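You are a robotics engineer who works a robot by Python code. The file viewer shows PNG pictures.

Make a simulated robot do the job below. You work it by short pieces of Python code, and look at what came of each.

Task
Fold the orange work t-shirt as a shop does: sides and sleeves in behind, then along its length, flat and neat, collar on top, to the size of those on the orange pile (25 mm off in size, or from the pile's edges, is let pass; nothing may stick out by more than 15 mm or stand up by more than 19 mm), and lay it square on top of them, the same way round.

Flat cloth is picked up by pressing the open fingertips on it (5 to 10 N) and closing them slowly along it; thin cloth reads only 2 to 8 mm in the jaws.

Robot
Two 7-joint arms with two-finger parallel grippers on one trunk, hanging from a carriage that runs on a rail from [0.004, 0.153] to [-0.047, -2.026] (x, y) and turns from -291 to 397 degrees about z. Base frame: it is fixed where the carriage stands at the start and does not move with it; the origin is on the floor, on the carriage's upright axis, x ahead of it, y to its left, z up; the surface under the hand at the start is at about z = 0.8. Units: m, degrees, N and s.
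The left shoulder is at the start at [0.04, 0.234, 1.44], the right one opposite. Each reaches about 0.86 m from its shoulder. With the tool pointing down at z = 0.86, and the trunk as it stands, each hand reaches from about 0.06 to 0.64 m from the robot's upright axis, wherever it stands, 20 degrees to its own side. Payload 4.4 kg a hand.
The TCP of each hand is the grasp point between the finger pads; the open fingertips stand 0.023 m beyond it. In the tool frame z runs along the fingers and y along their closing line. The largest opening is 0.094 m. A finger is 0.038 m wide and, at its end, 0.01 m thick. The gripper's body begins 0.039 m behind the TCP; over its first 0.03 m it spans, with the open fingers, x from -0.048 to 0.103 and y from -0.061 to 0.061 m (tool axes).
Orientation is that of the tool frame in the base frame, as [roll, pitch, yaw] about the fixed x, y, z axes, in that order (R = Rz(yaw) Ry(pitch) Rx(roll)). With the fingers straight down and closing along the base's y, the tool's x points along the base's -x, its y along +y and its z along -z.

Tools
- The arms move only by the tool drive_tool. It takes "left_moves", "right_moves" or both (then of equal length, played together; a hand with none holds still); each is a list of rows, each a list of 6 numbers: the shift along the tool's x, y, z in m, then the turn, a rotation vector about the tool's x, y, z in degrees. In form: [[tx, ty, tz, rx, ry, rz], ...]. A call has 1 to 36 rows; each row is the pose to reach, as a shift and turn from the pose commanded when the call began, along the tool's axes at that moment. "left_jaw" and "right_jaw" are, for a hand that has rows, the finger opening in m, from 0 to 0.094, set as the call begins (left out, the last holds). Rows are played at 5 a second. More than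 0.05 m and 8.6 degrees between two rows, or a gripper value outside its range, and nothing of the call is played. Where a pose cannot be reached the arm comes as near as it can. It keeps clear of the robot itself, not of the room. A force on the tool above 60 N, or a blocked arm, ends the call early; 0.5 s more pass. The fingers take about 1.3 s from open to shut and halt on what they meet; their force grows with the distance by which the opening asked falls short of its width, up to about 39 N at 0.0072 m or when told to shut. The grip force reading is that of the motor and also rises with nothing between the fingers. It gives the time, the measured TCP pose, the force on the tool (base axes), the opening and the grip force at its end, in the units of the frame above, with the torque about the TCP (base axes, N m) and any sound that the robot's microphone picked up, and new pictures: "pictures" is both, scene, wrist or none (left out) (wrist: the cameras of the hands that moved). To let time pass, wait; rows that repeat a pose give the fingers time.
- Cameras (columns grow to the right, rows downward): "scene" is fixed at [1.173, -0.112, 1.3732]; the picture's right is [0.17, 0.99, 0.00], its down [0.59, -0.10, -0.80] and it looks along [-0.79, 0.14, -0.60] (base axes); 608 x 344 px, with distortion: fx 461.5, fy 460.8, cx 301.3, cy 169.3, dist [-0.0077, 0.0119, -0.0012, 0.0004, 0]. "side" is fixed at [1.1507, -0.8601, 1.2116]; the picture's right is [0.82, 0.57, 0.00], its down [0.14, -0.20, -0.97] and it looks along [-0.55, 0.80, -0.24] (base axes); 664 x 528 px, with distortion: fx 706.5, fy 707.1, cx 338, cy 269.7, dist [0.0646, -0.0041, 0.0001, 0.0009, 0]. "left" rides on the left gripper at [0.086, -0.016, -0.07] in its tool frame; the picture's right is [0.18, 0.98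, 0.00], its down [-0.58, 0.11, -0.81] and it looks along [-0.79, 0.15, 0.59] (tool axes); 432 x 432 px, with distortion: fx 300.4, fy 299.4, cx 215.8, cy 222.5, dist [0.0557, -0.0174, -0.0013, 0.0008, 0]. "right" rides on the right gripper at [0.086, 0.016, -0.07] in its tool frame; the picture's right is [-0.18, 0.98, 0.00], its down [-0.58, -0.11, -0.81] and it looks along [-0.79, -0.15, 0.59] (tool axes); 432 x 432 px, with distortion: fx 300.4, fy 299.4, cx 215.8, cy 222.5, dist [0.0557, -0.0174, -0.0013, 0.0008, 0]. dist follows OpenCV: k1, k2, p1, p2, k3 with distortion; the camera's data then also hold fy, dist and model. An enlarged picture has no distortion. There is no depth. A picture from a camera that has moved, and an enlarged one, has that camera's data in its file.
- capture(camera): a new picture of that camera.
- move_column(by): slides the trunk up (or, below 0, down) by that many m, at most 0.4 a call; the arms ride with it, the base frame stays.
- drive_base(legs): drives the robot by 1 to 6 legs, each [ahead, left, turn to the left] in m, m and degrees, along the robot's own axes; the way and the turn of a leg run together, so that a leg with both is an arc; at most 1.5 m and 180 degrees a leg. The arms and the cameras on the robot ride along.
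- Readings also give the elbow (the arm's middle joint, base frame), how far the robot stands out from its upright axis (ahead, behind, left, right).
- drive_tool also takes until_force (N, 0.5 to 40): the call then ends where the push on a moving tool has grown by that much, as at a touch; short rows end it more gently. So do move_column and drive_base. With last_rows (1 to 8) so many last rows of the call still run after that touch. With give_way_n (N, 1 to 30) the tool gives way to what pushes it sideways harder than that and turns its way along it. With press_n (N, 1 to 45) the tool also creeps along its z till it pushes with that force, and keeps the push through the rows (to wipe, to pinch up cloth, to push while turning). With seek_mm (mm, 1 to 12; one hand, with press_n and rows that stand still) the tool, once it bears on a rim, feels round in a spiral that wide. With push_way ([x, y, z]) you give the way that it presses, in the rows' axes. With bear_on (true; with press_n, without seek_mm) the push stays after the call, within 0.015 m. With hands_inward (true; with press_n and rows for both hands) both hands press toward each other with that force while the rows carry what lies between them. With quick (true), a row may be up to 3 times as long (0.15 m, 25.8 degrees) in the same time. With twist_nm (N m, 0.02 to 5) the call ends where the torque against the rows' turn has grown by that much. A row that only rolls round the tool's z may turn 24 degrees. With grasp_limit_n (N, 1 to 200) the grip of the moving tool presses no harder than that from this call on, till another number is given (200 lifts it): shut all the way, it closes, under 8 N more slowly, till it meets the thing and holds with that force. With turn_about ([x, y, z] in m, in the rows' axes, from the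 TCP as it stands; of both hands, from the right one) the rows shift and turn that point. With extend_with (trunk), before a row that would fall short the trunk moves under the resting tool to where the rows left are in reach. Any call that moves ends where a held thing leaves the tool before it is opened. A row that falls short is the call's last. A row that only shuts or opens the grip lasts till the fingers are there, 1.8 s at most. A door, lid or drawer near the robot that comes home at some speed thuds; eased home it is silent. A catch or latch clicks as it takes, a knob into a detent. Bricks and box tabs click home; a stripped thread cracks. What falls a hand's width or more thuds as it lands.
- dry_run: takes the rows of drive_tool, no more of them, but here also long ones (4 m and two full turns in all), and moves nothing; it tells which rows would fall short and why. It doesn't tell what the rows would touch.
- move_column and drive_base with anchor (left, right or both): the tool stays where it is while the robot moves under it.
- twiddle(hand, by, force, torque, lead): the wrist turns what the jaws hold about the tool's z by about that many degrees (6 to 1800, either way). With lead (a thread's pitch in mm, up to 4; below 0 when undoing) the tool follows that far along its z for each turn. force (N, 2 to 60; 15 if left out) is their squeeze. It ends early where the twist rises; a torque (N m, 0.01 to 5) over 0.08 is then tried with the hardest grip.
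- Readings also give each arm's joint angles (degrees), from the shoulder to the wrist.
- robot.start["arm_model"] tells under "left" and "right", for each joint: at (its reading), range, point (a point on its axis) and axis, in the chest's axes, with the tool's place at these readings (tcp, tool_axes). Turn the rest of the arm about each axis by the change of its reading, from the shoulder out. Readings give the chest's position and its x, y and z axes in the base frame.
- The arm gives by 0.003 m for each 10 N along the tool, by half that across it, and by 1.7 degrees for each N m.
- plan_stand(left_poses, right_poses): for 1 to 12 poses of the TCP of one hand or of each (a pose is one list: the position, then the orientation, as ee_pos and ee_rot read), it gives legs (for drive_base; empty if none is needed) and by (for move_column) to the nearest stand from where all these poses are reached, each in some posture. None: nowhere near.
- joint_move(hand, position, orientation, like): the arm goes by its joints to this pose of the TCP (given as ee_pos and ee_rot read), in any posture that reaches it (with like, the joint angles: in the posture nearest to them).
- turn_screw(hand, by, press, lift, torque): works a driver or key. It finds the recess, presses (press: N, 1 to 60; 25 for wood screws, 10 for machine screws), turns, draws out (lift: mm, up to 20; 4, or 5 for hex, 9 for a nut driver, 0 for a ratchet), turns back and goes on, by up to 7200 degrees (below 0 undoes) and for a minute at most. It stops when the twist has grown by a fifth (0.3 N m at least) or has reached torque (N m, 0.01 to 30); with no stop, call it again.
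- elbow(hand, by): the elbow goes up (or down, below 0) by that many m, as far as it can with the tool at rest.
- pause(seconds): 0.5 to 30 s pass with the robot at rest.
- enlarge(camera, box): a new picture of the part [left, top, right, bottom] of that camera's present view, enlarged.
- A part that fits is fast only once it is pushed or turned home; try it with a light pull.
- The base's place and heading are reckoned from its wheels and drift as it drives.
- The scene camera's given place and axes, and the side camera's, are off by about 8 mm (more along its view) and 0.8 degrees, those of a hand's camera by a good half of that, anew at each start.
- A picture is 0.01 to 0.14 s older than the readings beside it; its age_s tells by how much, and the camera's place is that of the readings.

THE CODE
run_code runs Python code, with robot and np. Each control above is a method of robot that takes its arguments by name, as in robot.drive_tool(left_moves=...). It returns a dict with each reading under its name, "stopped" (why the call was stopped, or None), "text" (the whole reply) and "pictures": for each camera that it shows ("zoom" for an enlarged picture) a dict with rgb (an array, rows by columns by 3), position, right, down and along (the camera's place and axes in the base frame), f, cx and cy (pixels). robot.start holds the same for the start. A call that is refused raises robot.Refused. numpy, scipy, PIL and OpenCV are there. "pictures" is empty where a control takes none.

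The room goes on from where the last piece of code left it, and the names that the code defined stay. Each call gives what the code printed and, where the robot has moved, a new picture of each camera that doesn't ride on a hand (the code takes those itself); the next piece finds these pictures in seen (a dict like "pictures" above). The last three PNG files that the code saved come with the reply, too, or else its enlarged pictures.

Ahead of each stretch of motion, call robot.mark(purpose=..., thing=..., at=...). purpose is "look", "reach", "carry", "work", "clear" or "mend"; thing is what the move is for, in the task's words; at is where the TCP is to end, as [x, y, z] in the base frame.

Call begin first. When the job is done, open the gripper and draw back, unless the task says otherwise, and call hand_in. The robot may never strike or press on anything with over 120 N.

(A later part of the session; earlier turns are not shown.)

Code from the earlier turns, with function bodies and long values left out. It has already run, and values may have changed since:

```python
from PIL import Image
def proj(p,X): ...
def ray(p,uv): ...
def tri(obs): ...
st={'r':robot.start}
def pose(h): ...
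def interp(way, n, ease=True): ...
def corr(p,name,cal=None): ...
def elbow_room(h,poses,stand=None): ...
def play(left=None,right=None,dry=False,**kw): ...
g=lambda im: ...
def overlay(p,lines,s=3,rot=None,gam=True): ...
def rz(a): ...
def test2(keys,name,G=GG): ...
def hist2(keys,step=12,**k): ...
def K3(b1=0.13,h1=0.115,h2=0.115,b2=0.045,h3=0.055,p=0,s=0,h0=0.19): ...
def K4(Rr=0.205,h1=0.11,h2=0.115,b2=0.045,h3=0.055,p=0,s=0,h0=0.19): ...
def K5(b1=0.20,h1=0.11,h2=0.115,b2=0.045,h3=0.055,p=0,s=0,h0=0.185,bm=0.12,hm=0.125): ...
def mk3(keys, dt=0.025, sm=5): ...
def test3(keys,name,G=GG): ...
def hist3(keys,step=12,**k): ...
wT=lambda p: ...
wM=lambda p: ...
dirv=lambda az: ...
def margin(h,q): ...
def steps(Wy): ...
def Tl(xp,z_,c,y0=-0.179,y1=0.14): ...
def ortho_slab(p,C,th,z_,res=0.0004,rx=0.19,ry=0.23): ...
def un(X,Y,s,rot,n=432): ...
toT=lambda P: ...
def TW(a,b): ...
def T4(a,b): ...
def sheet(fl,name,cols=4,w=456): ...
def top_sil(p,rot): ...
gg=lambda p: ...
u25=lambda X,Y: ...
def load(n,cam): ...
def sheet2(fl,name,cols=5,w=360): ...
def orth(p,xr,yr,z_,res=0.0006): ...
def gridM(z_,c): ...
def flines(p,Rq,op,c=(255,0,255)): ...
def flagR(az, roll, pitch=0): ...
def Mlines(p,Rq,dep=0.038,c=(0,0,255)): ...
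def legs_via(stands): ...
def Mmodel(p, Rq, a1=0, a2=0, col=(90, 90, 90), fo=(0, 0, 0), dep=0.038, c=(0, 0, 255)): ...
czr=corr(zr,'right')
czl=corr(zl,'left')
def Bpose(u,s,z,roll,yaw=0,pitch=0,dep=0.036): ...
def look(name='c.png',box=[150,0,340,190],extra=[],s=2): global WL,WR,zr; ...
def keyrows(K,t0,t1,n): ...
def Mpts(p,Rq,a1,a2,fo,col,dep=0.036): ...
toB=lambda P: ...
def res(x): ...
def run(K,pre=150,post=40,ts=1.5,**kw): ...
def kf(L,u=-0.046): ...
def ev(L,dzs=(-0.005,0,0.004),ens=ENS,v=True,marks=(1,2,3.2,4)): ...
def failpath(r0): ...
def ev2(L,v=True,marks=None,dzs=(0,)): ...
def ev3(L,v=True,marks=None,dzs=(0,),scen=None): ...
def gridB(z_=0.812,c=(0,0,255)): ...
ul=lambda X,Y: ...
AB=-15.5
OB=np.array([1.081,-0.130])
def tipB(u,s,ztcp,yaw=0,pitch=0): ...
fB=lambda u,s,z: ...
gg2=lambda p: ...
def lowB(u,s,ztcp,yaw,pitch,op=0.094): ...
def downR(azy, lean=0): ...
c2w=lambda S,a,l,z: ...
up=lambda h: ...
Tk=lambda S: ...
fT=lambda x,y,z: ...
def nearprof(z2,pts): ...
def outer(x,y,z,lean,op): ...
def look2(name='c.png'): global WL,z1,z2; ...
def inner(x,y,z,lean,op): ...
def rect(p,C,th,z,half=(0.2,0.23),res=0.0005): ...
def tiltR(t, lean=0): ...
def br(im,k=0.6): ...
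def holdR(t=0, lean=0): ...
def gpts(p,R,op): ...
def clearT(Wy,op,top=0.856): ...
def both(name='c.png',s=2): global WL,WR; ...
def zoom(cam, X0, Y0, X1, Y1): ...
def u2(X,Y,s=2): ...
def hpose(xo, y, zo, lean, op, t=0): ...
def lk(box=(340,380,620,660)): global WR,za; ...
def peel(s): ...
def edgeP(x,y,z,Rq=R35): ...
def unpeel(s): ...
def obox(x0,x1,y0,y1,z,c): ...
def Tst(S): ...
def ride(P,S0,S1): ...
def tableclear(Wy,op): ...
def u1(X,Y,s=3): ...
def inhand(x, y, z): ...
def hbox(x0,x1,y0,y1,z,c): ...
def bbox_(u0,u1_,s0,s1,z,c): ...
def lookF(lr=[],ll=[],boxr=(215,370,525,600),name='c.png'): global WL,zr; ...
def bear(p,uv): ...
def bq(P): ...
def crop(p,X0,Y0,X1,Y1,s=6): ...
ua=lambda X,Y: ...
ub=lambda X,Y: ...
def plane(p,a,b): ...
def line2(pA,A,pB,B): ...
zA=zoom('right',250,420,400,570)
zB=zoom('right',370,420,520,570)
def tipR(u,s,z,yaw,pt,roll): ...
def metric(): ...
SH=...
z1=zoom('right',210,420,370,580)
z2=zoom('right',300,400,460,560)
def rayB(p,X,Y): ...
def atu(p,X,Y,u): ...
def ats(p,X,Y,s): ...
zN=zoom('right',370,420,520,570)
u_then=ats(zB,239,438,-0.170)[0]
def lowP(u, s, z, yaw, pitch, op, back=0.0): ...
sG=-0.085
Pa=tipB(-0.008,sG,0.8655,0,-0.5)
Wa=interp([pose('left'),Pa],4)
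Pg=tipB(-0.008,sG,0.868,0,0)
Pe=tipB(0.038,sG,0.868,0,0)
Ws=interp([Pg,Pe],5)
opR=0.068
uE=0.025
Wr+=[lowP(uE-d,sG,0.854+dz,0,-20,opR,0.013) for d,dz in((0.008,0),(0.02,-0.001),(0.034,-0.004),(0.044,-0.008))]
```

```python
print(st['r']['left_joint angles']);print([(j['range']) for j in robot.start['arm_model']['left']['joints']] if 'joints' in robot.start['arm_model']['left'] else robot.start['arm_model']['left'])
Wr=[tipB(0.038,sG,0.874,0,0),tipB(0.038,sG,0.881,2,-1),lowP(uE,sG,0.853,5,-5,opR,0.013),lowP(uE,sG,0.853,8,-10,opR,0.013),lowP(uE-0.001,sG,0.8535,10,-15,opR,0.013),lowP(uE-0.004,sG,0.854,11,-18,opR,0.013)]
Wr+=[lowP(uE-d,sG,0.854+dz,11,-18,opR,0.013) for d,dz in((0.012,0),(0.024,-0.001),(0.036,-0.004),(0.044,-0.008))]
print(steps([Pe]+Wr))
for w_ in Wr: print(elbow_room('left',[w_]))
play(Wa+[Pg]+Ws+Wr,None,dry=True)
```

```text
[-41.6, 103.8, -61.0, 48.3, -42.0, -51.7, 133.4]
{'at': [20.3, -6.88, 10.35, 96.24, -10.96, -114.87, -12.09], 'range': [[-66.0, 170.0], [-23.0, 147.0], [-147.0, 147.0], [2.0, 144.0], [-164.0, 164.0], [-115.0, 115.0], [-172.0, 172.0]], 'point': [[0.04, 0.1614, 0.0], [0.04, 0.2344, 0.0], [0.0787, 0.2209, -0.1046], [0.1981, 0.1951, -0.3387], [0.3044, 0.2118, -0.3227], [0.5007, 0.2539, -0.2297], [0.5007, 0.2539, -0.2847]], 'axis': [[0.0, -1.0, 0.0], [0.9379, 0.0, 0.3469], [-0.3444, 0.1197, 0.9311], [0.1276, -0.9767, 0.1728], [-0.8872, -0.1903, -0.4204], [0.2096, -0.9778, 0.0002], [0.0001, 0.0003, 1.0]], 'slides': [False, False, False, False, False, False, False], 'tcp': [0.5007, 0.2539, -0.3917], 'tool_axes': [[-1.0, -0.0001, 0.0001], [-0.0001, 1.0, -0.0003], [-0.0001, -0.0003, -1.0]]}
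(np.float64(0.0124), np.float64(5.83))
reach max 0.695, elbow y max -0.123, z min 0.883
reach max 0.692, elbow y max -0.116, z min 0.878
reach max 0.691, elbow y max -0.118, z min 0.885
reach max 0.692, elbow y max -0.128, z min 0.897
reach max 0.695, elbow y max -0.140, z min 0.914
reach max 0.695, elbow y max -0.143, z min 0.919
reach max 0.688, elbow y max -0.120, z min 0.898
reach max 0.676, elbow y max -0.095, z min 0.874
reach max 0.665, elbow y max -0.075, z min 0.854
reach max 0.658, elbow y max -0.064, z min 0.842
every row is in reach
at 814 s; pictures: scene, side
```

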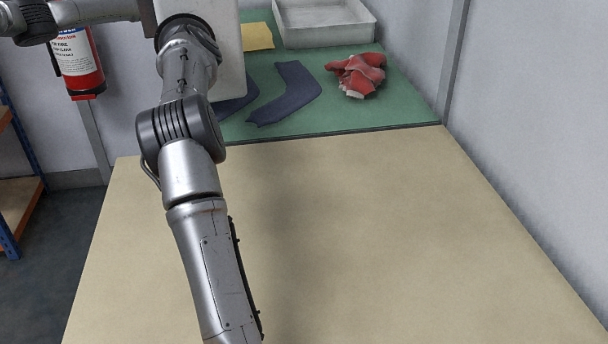

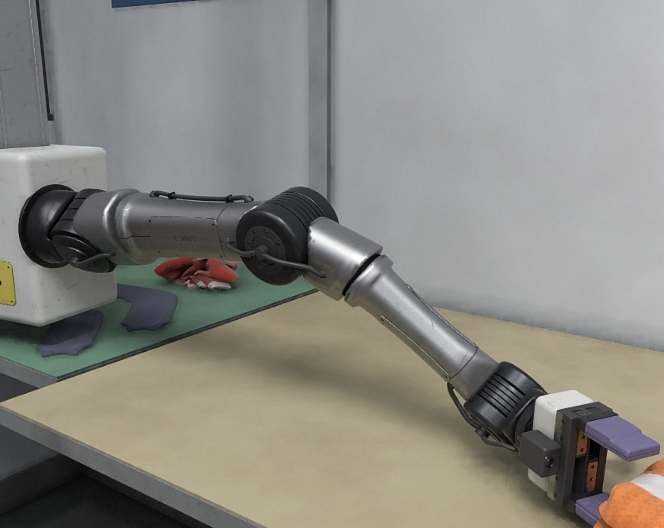

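```python
robot.mark(purpose='reach',thing='top shirt of the orange pile',at=Pg[0].round(3).tolist())
r=play(Wa,None,left_jaw=0.066)
ok=r['stopped'] is None
if ok:
    r=play([Pg],None,left_jaw=0.0)
    ok=r['stopped'] is None and r['left_opening']>0.004
    if ok:
        robot.mark(purpose='carry',thing='folded orange work t-shirt on the pile',at=Pe[0].round(3).tolist())
        r=play(Ws,None)
        if r['stopped'] is None:
            r=play(Wr[:4],None,left_jaw=opR)
        else:
            p_,R_=pose('left');r=play([(p_+[0,0,0.007],R_),(p_+[0,0,0.014],R_),(p_+[0,0,0.018],R_)],None,left_jaw=opR)
    else:
        r=play([Pa],None,left_jaw=0.066)
print(metric());Image.fromarray(SH[-1]).save('d.png')
lookF([],[],boxr=(255,400,525,580))
```

```text
stopped: None t 815.0
left [1.0284, -0.2033, 0.8654] [90.3, -0.5, 74.2] F [-3.0, -1.7, 1.3] open 0.0652 grip 0.0 q [-39.5, 106.2, -58.4, 53.6, -22.1, -45.3, 114.4] elb [0.6059, -0.187, 1.054]
right [0.3599, -0.5599, 1.03] [-179.8, 31.8, -153.0] F [-0.1, -1.0, 0.3] open 0.0936 grip 0.1 q [91.8, -23.5, -58.8, 58.0, -90.6, 88.3, 153.1] elb [-0.009, -0.55, 1.03]
base [-0.0044, -0.1759, -81.5] chest [-0.0036, -0.1736, 1.0039]
stopped: None t 816.0
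left [1.0282, -0.203, 0.8682] [90.2, 0.1, 74.8] F [-1.8, -1.9, -1.3] open 0.024 grip 39.3 q [-39.0, 106.6, -58.8, 54.1, -21.2, -45.2, 114.4] elb [0.606, -0.189, 1.057]
right [0.3598, -0.5597, 1.0299] [-179.8, 31.8, -153.0] F [0.0, -1.0, 0.3] open 0.0936 grip 0.0 q [91.8, -23.5, -58.8, 58.0, -90.6, 88.3, 153.1] elb [-0.009, -0.55, 1.03]
base [-0.0044, -0.1759, -81.5] chest [-0.0037, -0.1734, 1.0038]
stopped: None t 817.5
left [1.0724, -0.2163, 0.8679] [90.2, 0.3, 73.9] F [-3.6, -2.8, -0.8] open 0.024 grip 39.1 q [-26.5, 84.8, -7.6, 25.8, -74.5, -18.8, 103.6] elb [0.604, -0.1351, 0.957]
right [0.36, -0.5596, 1.0296] [-179.8, 31.8, -153.0] F [1.3, -1.2, -1.7] open 0.0936 grip 0.2 q [91.6, -23.5, -58.9, 58.2, -90.7, 88.2, 153.1] elb [-0.009, -0.551, 1.03]
base [-0.0044, -0.1759, -81.5] chest [-0.0038, -0.1734, 1.0052]
stopped: None t 819.2
left [1.0791, -0.2182, 0.8882] [99.7, -0.3, 83.0] F [-2.9, -2.5, -1.7] open 0.0684 grip 1.4 q [-47.8, 98.6, -26.4, 29.6, -20.0, -13.1, 92.8] elb [0.61, -0.174, 1.014]
right [0.3599, -0.5598, 1.03] [-179.8, 31.8, -153.0] F [1.7, -0.2, -0.5] open 0.0936 grip 0.1 q [91.5, -23.4, -58.9, 58.3, -90.7, 88.2, 153.1] elb [-0.01, -0.551, 1.0309]
base [-0.0044, -0.1759, -81.5] chest [-0.0037, -0.1734, 1.0062]
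802
at 819 s; pictures: scene, side, d.png, c.png
```

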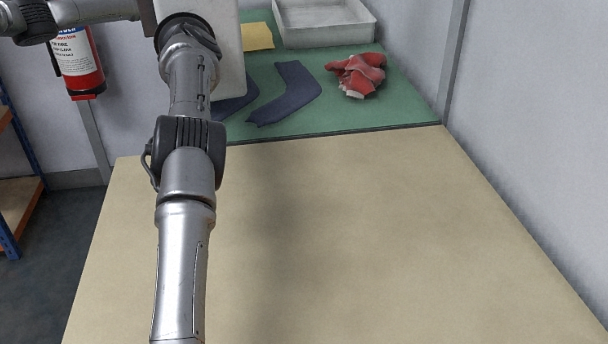

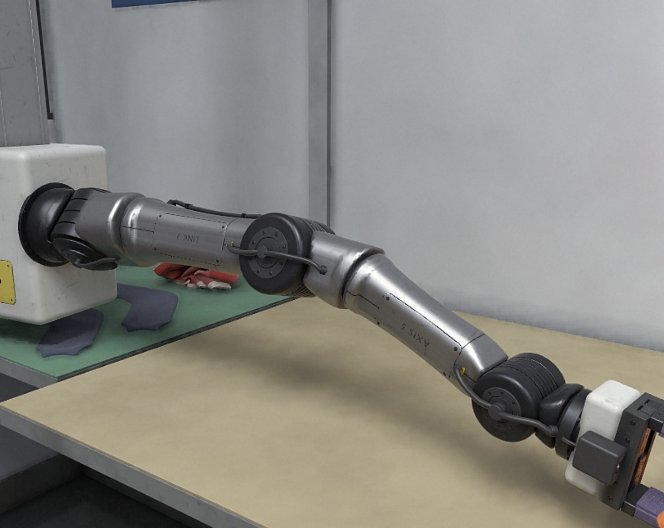

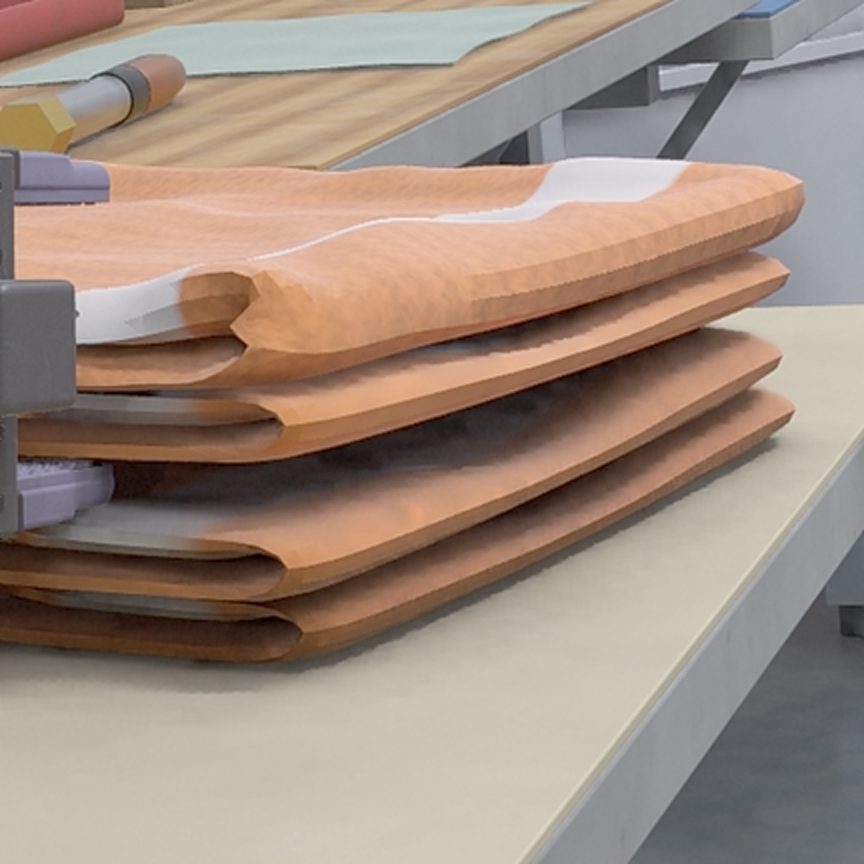

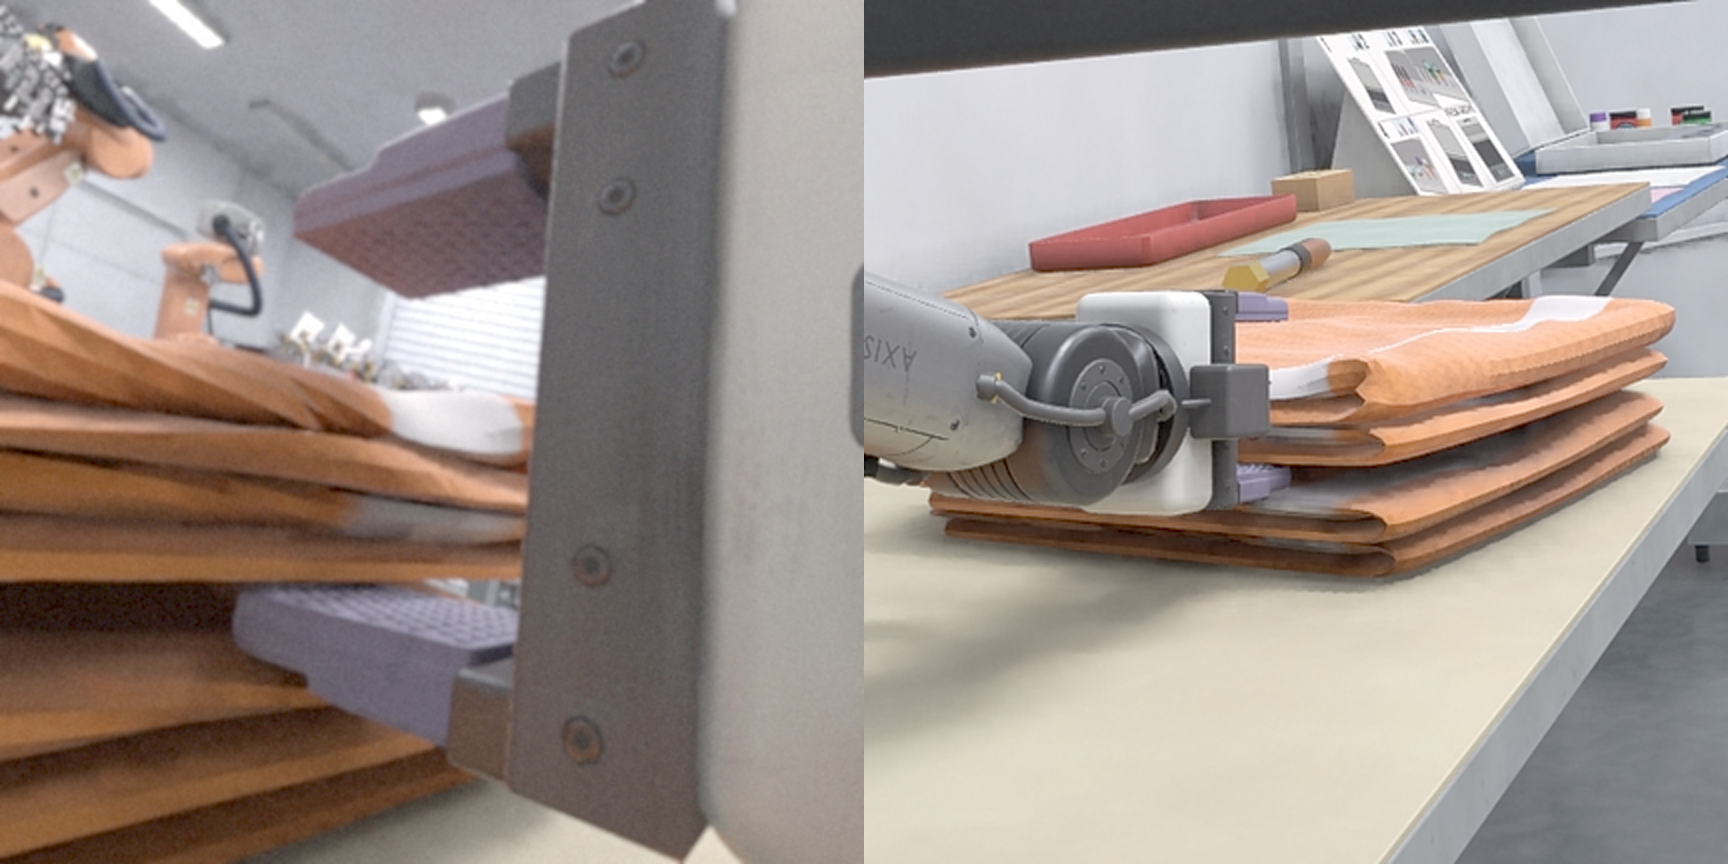

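```python
zN=zoom('right',370,420,520,570)
print('T near fold',ats(zN,284,425,-0.170),ats(zN,284,425,-0.167),'far',atu(zN,790,272,0.296),atu(zN,790,272,0.300))
print('M',ats(zN,288,570,-0.170),atu(zN,782,358,0.296))
p_,R_=pose('left')
print([toB(p_+R_.apply([a,-0.0342,0.023])) for a in(-0.019,0.019)])
zl=corr(robot.enlarge(camera='left',box=[150,20,432,302])['pictures']['zoom'],'left')
Image.fromarray(np.hstack([overlay(zl,[],2,1),overlay(zoom('right',300,440,450,590),[],2,2)])).save('c.png')
```

```text
T near fold [ 0.0238 -0.17    0.8712] [ 0.0279 -0.167   0.8702] far [ 0.296  -0.1757  0.8591] [ 0.3    -0.1736  0.8583]
M [ 0.0196 -0.17    0.8352] [ 0.296  -0.1703  0.8314]
[array([ 0.041, -0.102,  0.032]), array([ 0.036, -0.064,  0.032])]
at 819 s; pictures: c.png
```

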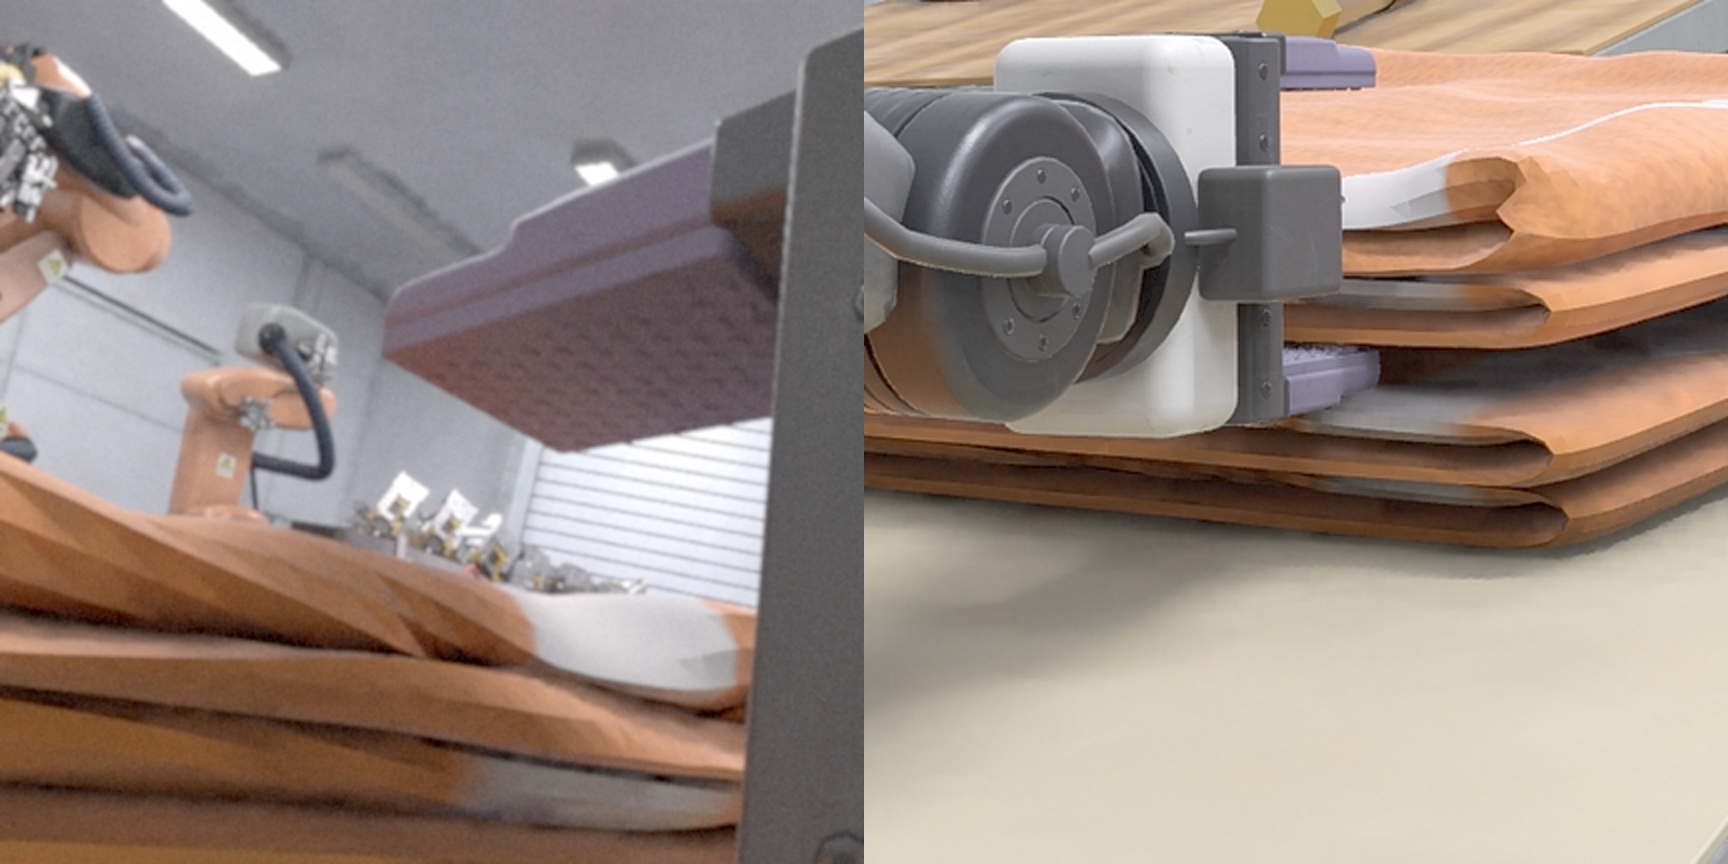

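```python
Wo=[lowP(uE-0.001,sG,0.8535,10,-15,opR,0.013)]
Wo+=[lowP(uE-d,sG-0.45*d,0.854+dz,yw,-18,opR,0.013) for d,dz,yw in((0.005,0,11),(0.014,0,12),(0.025,-0.001,13),(0.034,-0.003,14),(0.039,-0.005,14))]
print(steps([pose('left')]+Wo),elbow_room('left',Wo))
if play(Wo,None,dry=True):
    robot.mark(purpose='clear',thing='orange pile with the folded t-shirt',at=Wo[-1][0].round(3).tolist())
    r=play(Wo,None)
print(metric());Image.fromarray(SH[-1]).save('d.png')
lookF([],[],boxr=(255,400,525,580))
```

```text
(np.float64(0.0121), np.float64(5.52)) reach max 0.695, elbow y max -0.079, z min 0.846
every row is in reach
stopped: None t 820.7
left [1.0406, -0.2246, 0.8849] [107.9, 0.1, 88.3] F [-2.0, -2.4, -1.6] open 0.0684 grip 0.9 q [-40.6, 113.2, -55.9, 51.6, 0.2, -15.9, 98.8] elb [0.598, -0.22, 1.089]
right [0.3598, -0.5596, 1.0299] [-179.8, 31.8, -153.0] F [0.8, 0.3, -0.7] open 0.0936 grip 0.1 q [91.5, -23.4, -58.9, 58.3, -90.7, 88.2, 153.1] elb [-0.01, -0.551, 1.0309]
base [-0.0044, -0.1759, -81.5] chest [-0.0038, -0.1733, 1.0062]
814
at 821 s; pictures: scene, side, d.png, c.png
```

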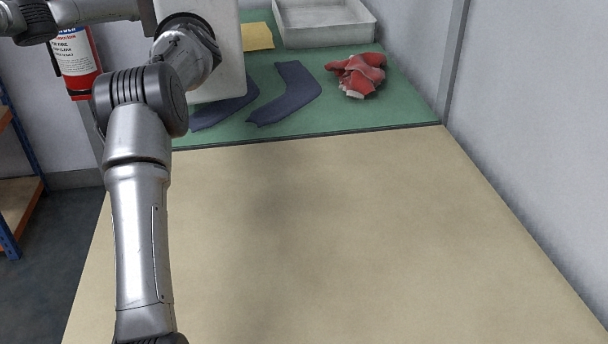

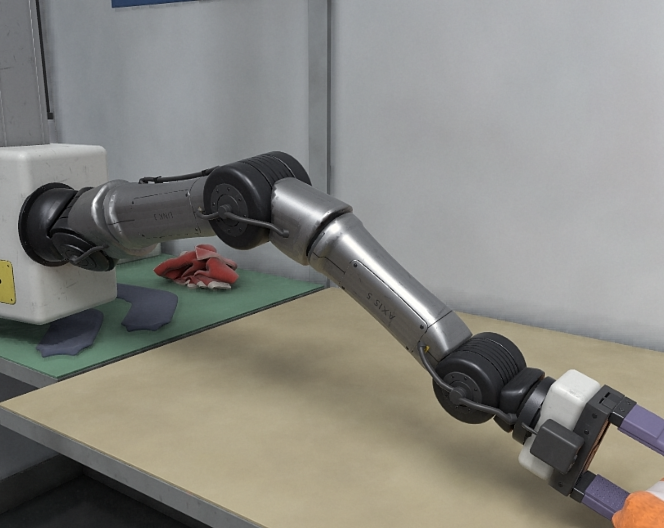

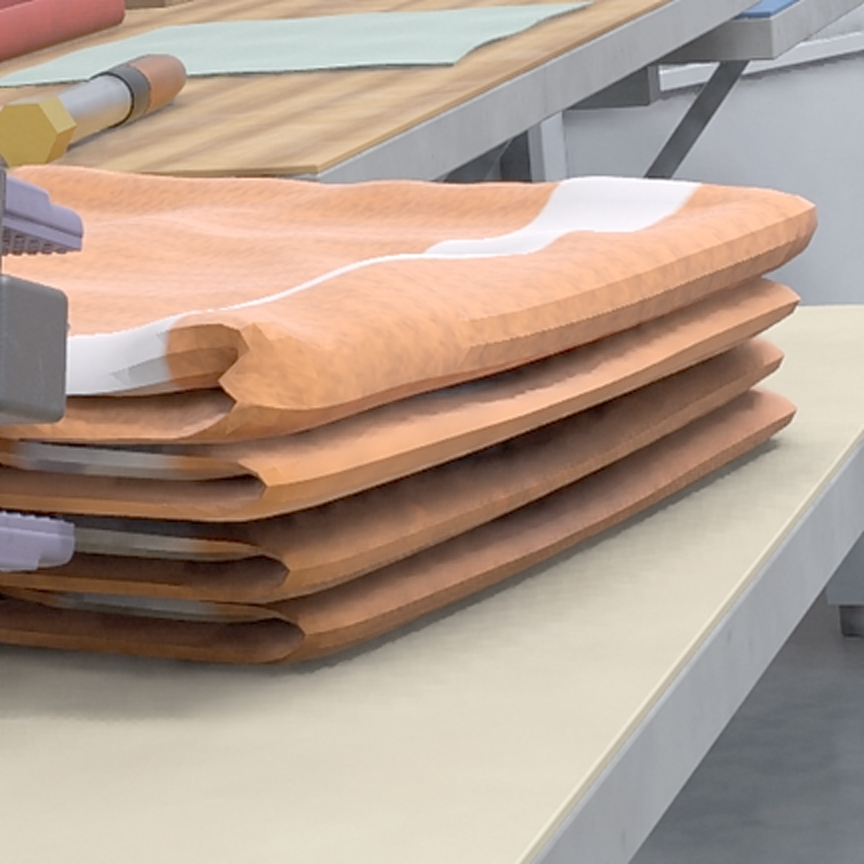

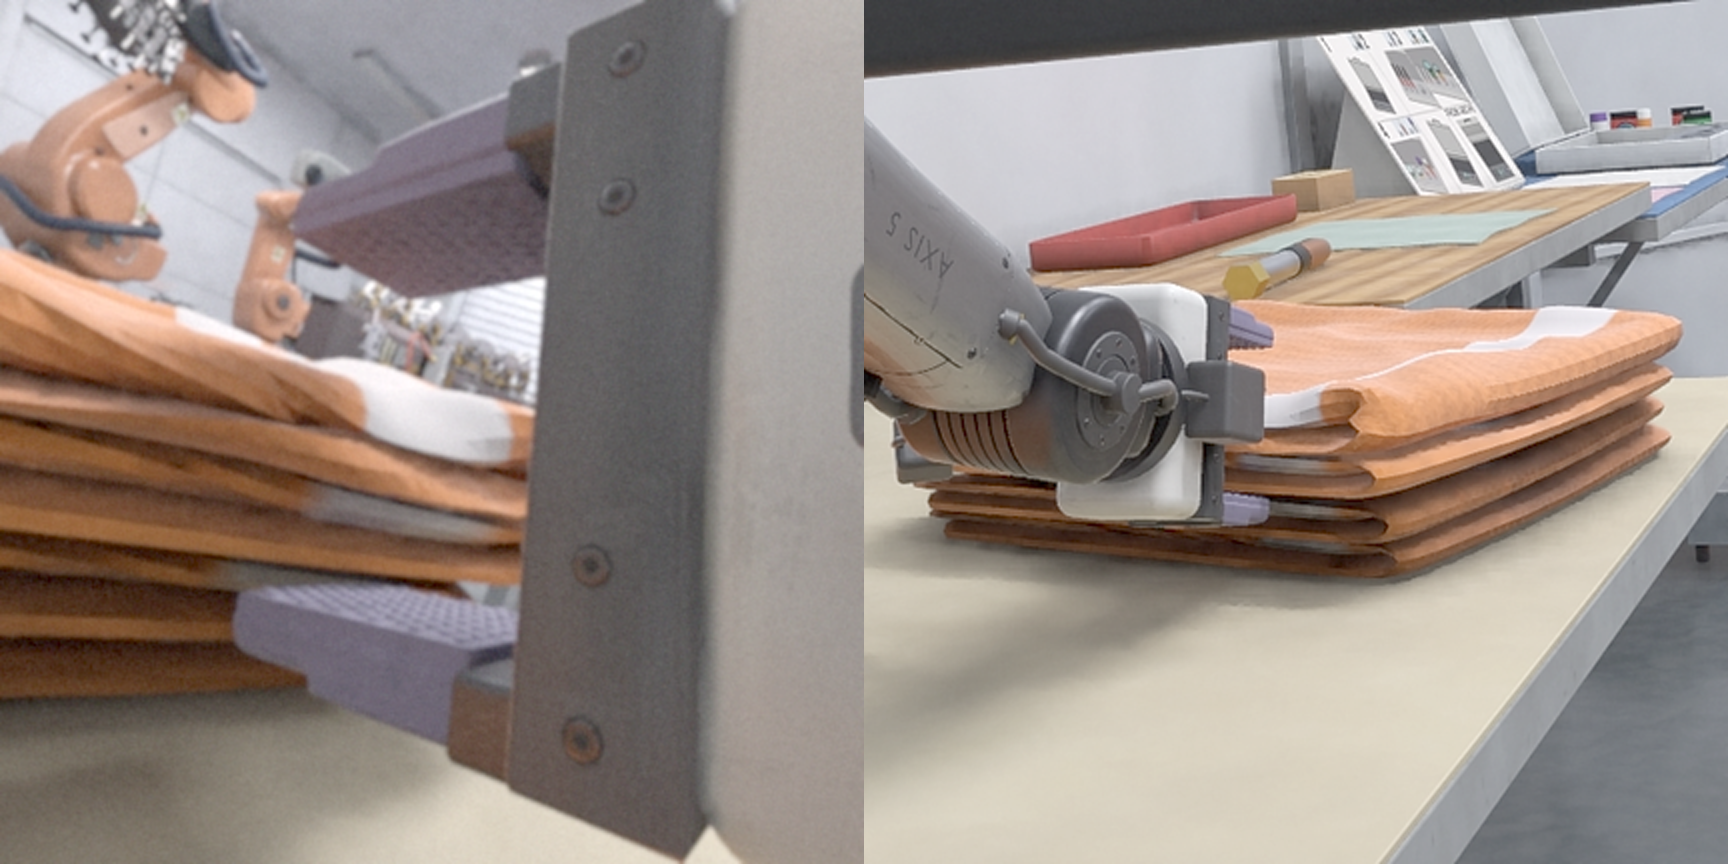

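```python
zN=zoom('right',370,420,520,570);zC=zoom('right',250,490,330,570)
print('T near fold',[ats(zN,267,490,s) for s in(-0.170,-0.175,-0.18,-0.185)],'far',[atu(zN,799,298,u) for u in(0.28,0.285,0.29,0.296)])
print('M',ats(zN,289,570,-0.170),atu(zN,784,358,0.296))
Image.fromarray(np.hstack([overlay(zC,[],2,2),overlay(zoom('right',380,470,460,550),[],2,2)])).save('c.png')
zS=robot.enlarge(camera='side',box=[544,432,664,528])['pictures']['zoom']
Image.fromarray(g(zS['rgb'])).save('d.png')
```

```text
T near fold [array([ 0.0136, -0.17  ,  0.857 ]), array([ 0.0068, -0.175 ,  0.8589]), array([-0.0001, -0.18  ,  0.8608]), array([-0.007 , -0.185 ,  0.8627])] far [array([ 0.28  , -0.186 ,  0.8539]), array([ 0.285 , -0.1835,  0.8529]), array([ 0.29  , -0.1809,  0.8519]), array([ 0.296 , -0.1779,  0.8507])]
M [ 0.0197 -0.17    0.8351] [ 0.296  -0.1709  0.8312]
at 821 s; pictures: c.png, d.png
```

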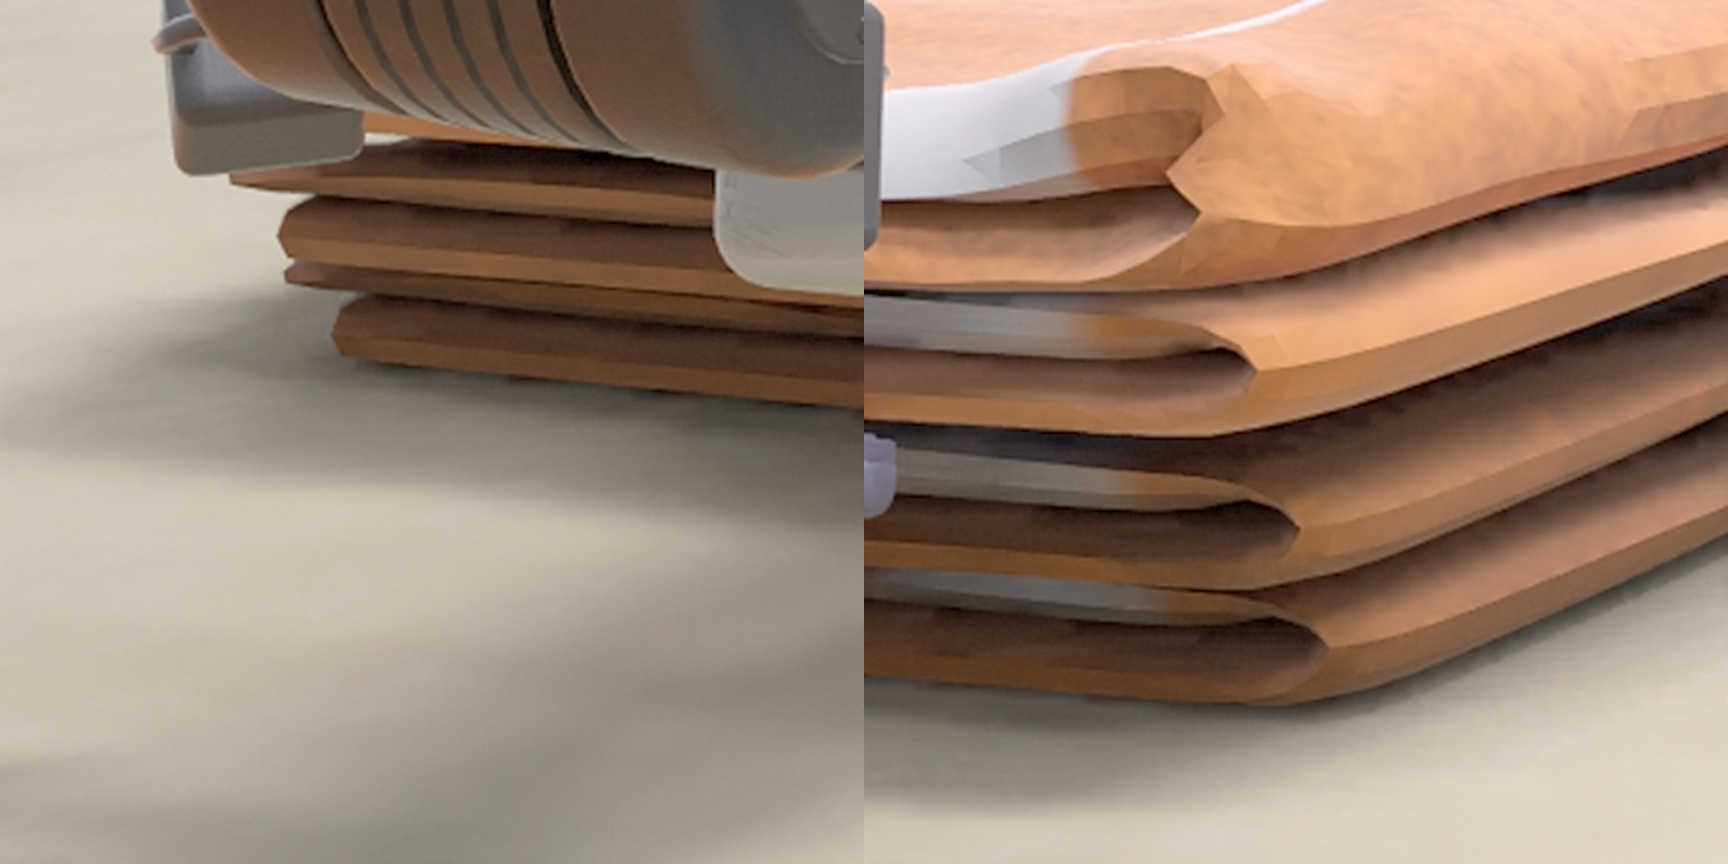

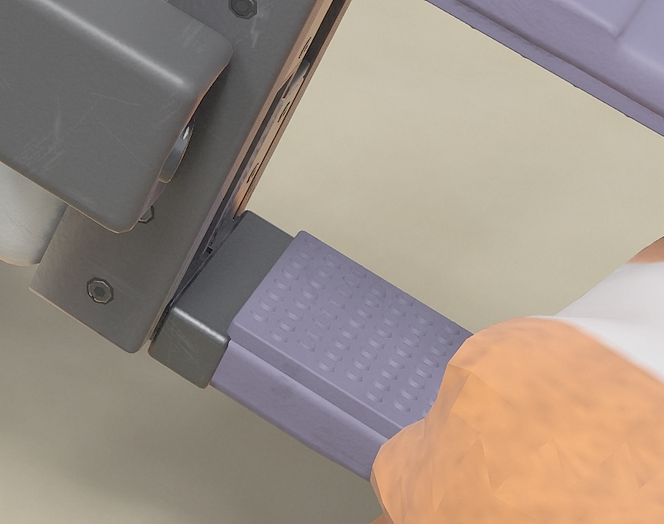

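```python
zF=zoom('right',380,470,460,550);zSc=corr(zS,'side')
X,res=tri([(zF,u2(304,177)),(zSc,np.array([371.,478.]))]);print(toB(X),X[2],res)
# finger corner as a check of the two cameras
p_,R_=pose('left')
for a in(-0.019,0.019):
    for c_ in(0.023,-0.02):
        P=p_+R_.apply([a,-0.0342,c_]);print(a,c_,proj(zSc,P).round(0))
zl=corr(robot.enlarge(camera='left',box=[20,100,240,320])['pictures']['zoom'],'left')
ll=[(fB(u,-0.17,z),fB(u,0.1,z),c) for u,z,c in((0.027,0.803,(0,255,0)),(0.0195,0.822,(0,255,255)),(0.0195,0.841,(255,0,255)),(0.0,0.841,(255,255,0)))]
Image.fromarray(np.hstack([overlay(zl,ll,2,1),overlay(zl,[],2,1)])).save('c.png')
```

```text
[ 0.004 -0.17   0.061] 0.8796119776285385 [array([-17.3, -25.1]), array([ 10.2, -53.2])]
-0.019 0.023 [[519. 492.]]
-0.019 -0.02 [[273. 337.]]
0.019 0.023 [[578. 389.]]
0.019 -0.02 [[340. 244.]]
at 821 s; pictures: c.png
```

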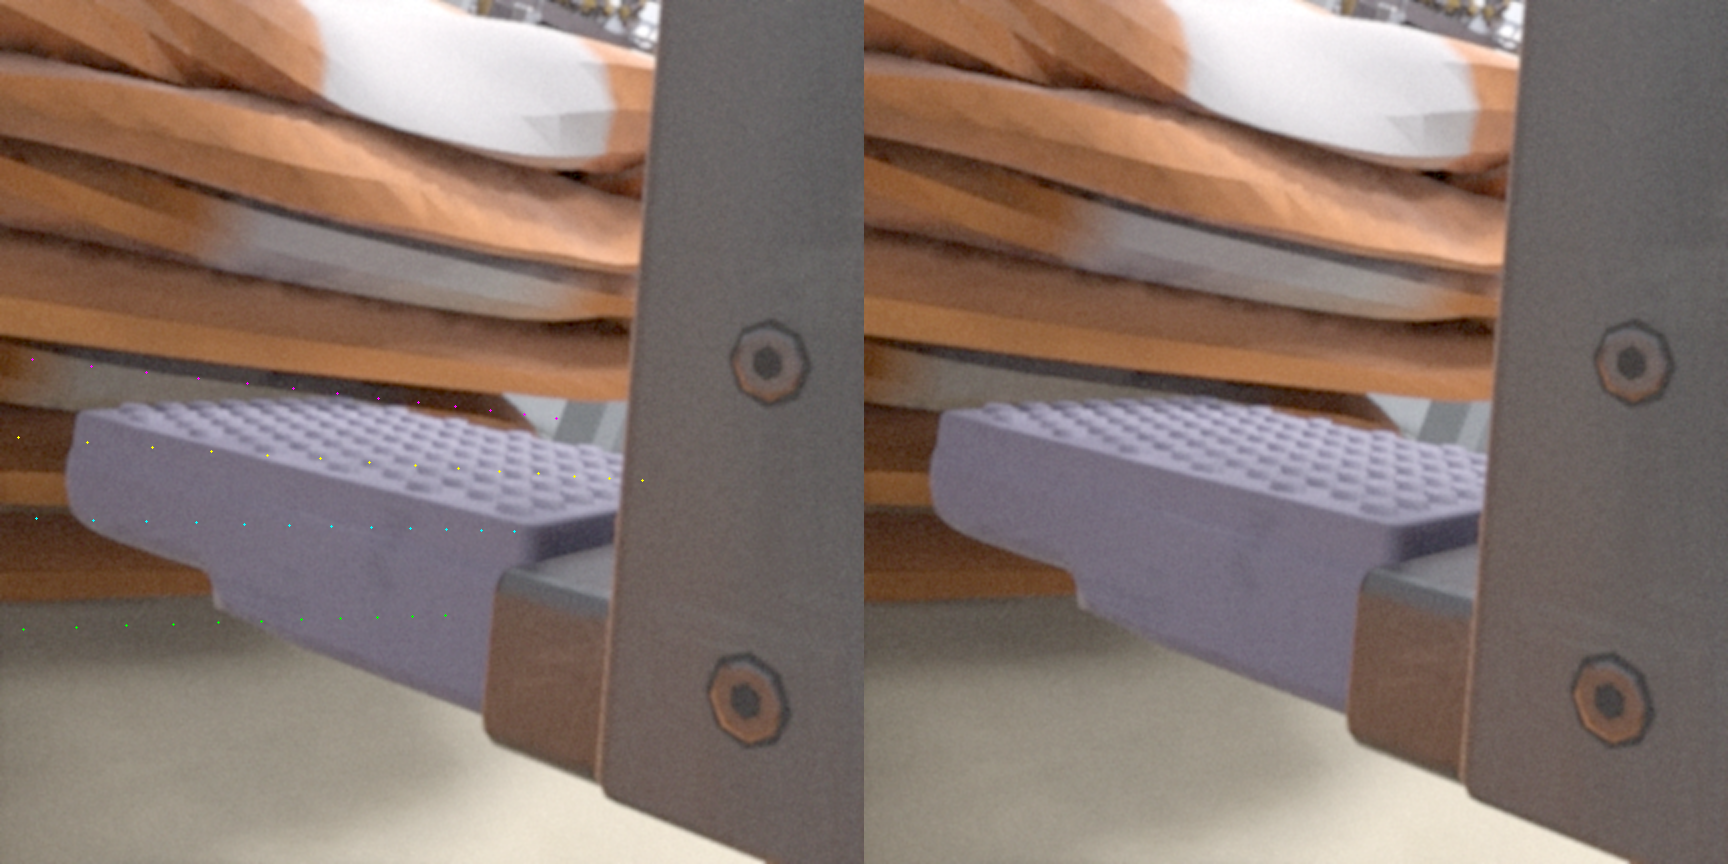

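```python
for nm,a,b in(('T',(226,335),(575,300)),('M',(281,490),(410,412)),('shirt',(208,135),(610,125))):
    X,res=tri([(zF,u2(*a)),(zl,u1(*b,s=2))]);print(nm,toB(X),round(X[2],4),res)
p_,R_=pose('left')
print([(toB(p_+R_.apply([a,-0.0342,0.023]))) for a in(-0.019,0.019)])
```

```text
T [ 0.005 -0.149  0.045] 0.8637 [array([ 0.1, -1.1]), array([1.1, 0.2])]
M [ 0.022 -0.143  0.02 ] 0.8384 [array([-0.1,  0.5]), array([-0.5, -0.1])]
shirt [ 0.008 -0.147  0.07 ] 0.8887 [array([-0.6, -6.2]), array([6.1, 1.1])]
[array([ 0.002, -0.118,  0.027]), array([-0.007, -0.081,  0.027])]
at 821 s; pictures: none, as the robot has not moved
```

```python
def tipC(u,s,z,yaw,pitch,op,a=-0.019):
    # corner (a) of the lower fingertip, at mid thickness
    Rq=flagR(AB+yaw,0,pitch);d=Rq.apply([a,-op/2-0.005,0.023]);assert d[2]<0
    return (fB(u,s,z)-d,Rq)
p_,R_=pose('left');c0=p_+R_.apply([-0.019,-0.0342-0.005,0.023]);print(toB(c0),c0[2])
u0,s0,_=toB(c0);z0=c0[2]
W1=[tipC(u0,s0,z0-0.006,14,-17,0.0684),tipC(u0-0.001,s0,z0-0.012,14,-15,0.0684),tipC(u0-0.009,s0-0.002,z0-0.012,14,-13,0.0684),tipC(u0-0.014,s0-0.004,z0-0.004,14,-11,0.0684),tipC(u0-0.012,s0-0.004,0.8465,14,-10,0.0684)]
print(steps([pose('left')]+W1),min(gpts(*w_,0.0684)[:,2].min() for w_ in W1))
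if play(W1,None,dry=True):
    robot.mark(purpose='mend',thing='top shirt of the orange pile, drawn back by the finger',at=W1[-1][0].round(3).tolist())
    r=play(W1,None)
def stackB(name='c.png'):
    global zF,zl,zN
    zF=zoom('right',380,470,460,550);zl=corr(robot.enlarge(camera='left',box=[20,100,240,320])['pictures']['zoom'],'left');zN=zoom('right',370,420,520,570)
    Image.fromarray(np.hstack([overlay(zl,[],2,1),overlay(zF,[],2,2)])).save(name);Image.fromarray(overlay(zN,[],2,2)).save('d.png')
stackB()
```

```text
[ 0.    -0.118  0.022] 0.8405615259794336
(np.float64(0.0102), np.float64(2.0)) 0.821267223936435
every row is in reach
stopped: None t 822.1
left [1.022, -0.2253, 0.8891] [100.2, 0.3, 88.7] F [-2.5, -2.2, -0.8] open 0.0684 grip 0.0 q [-40.6, 116.2, -57.9, 60.7, 4.1, -30.0, 98.3] elb [0.593, -0.232, 1.103]
right [0.3601, -0.5596, 1.0299] [-179.8, 31.8, -153.0] F [0.8, 0.3, -0.7] open 0.0936 grip 0.0 q [91.5, -23.4, -58.9, 58.3, -90.7, 88.1, 153.1] elb [-0.01, -0.551, 1.0309]
base [-0.0044, -0.1759, -81.5] chest [-0.0035, -0.1733, 1.0062]
at 822 s; pictures: scene, side, c.png, d.png
```

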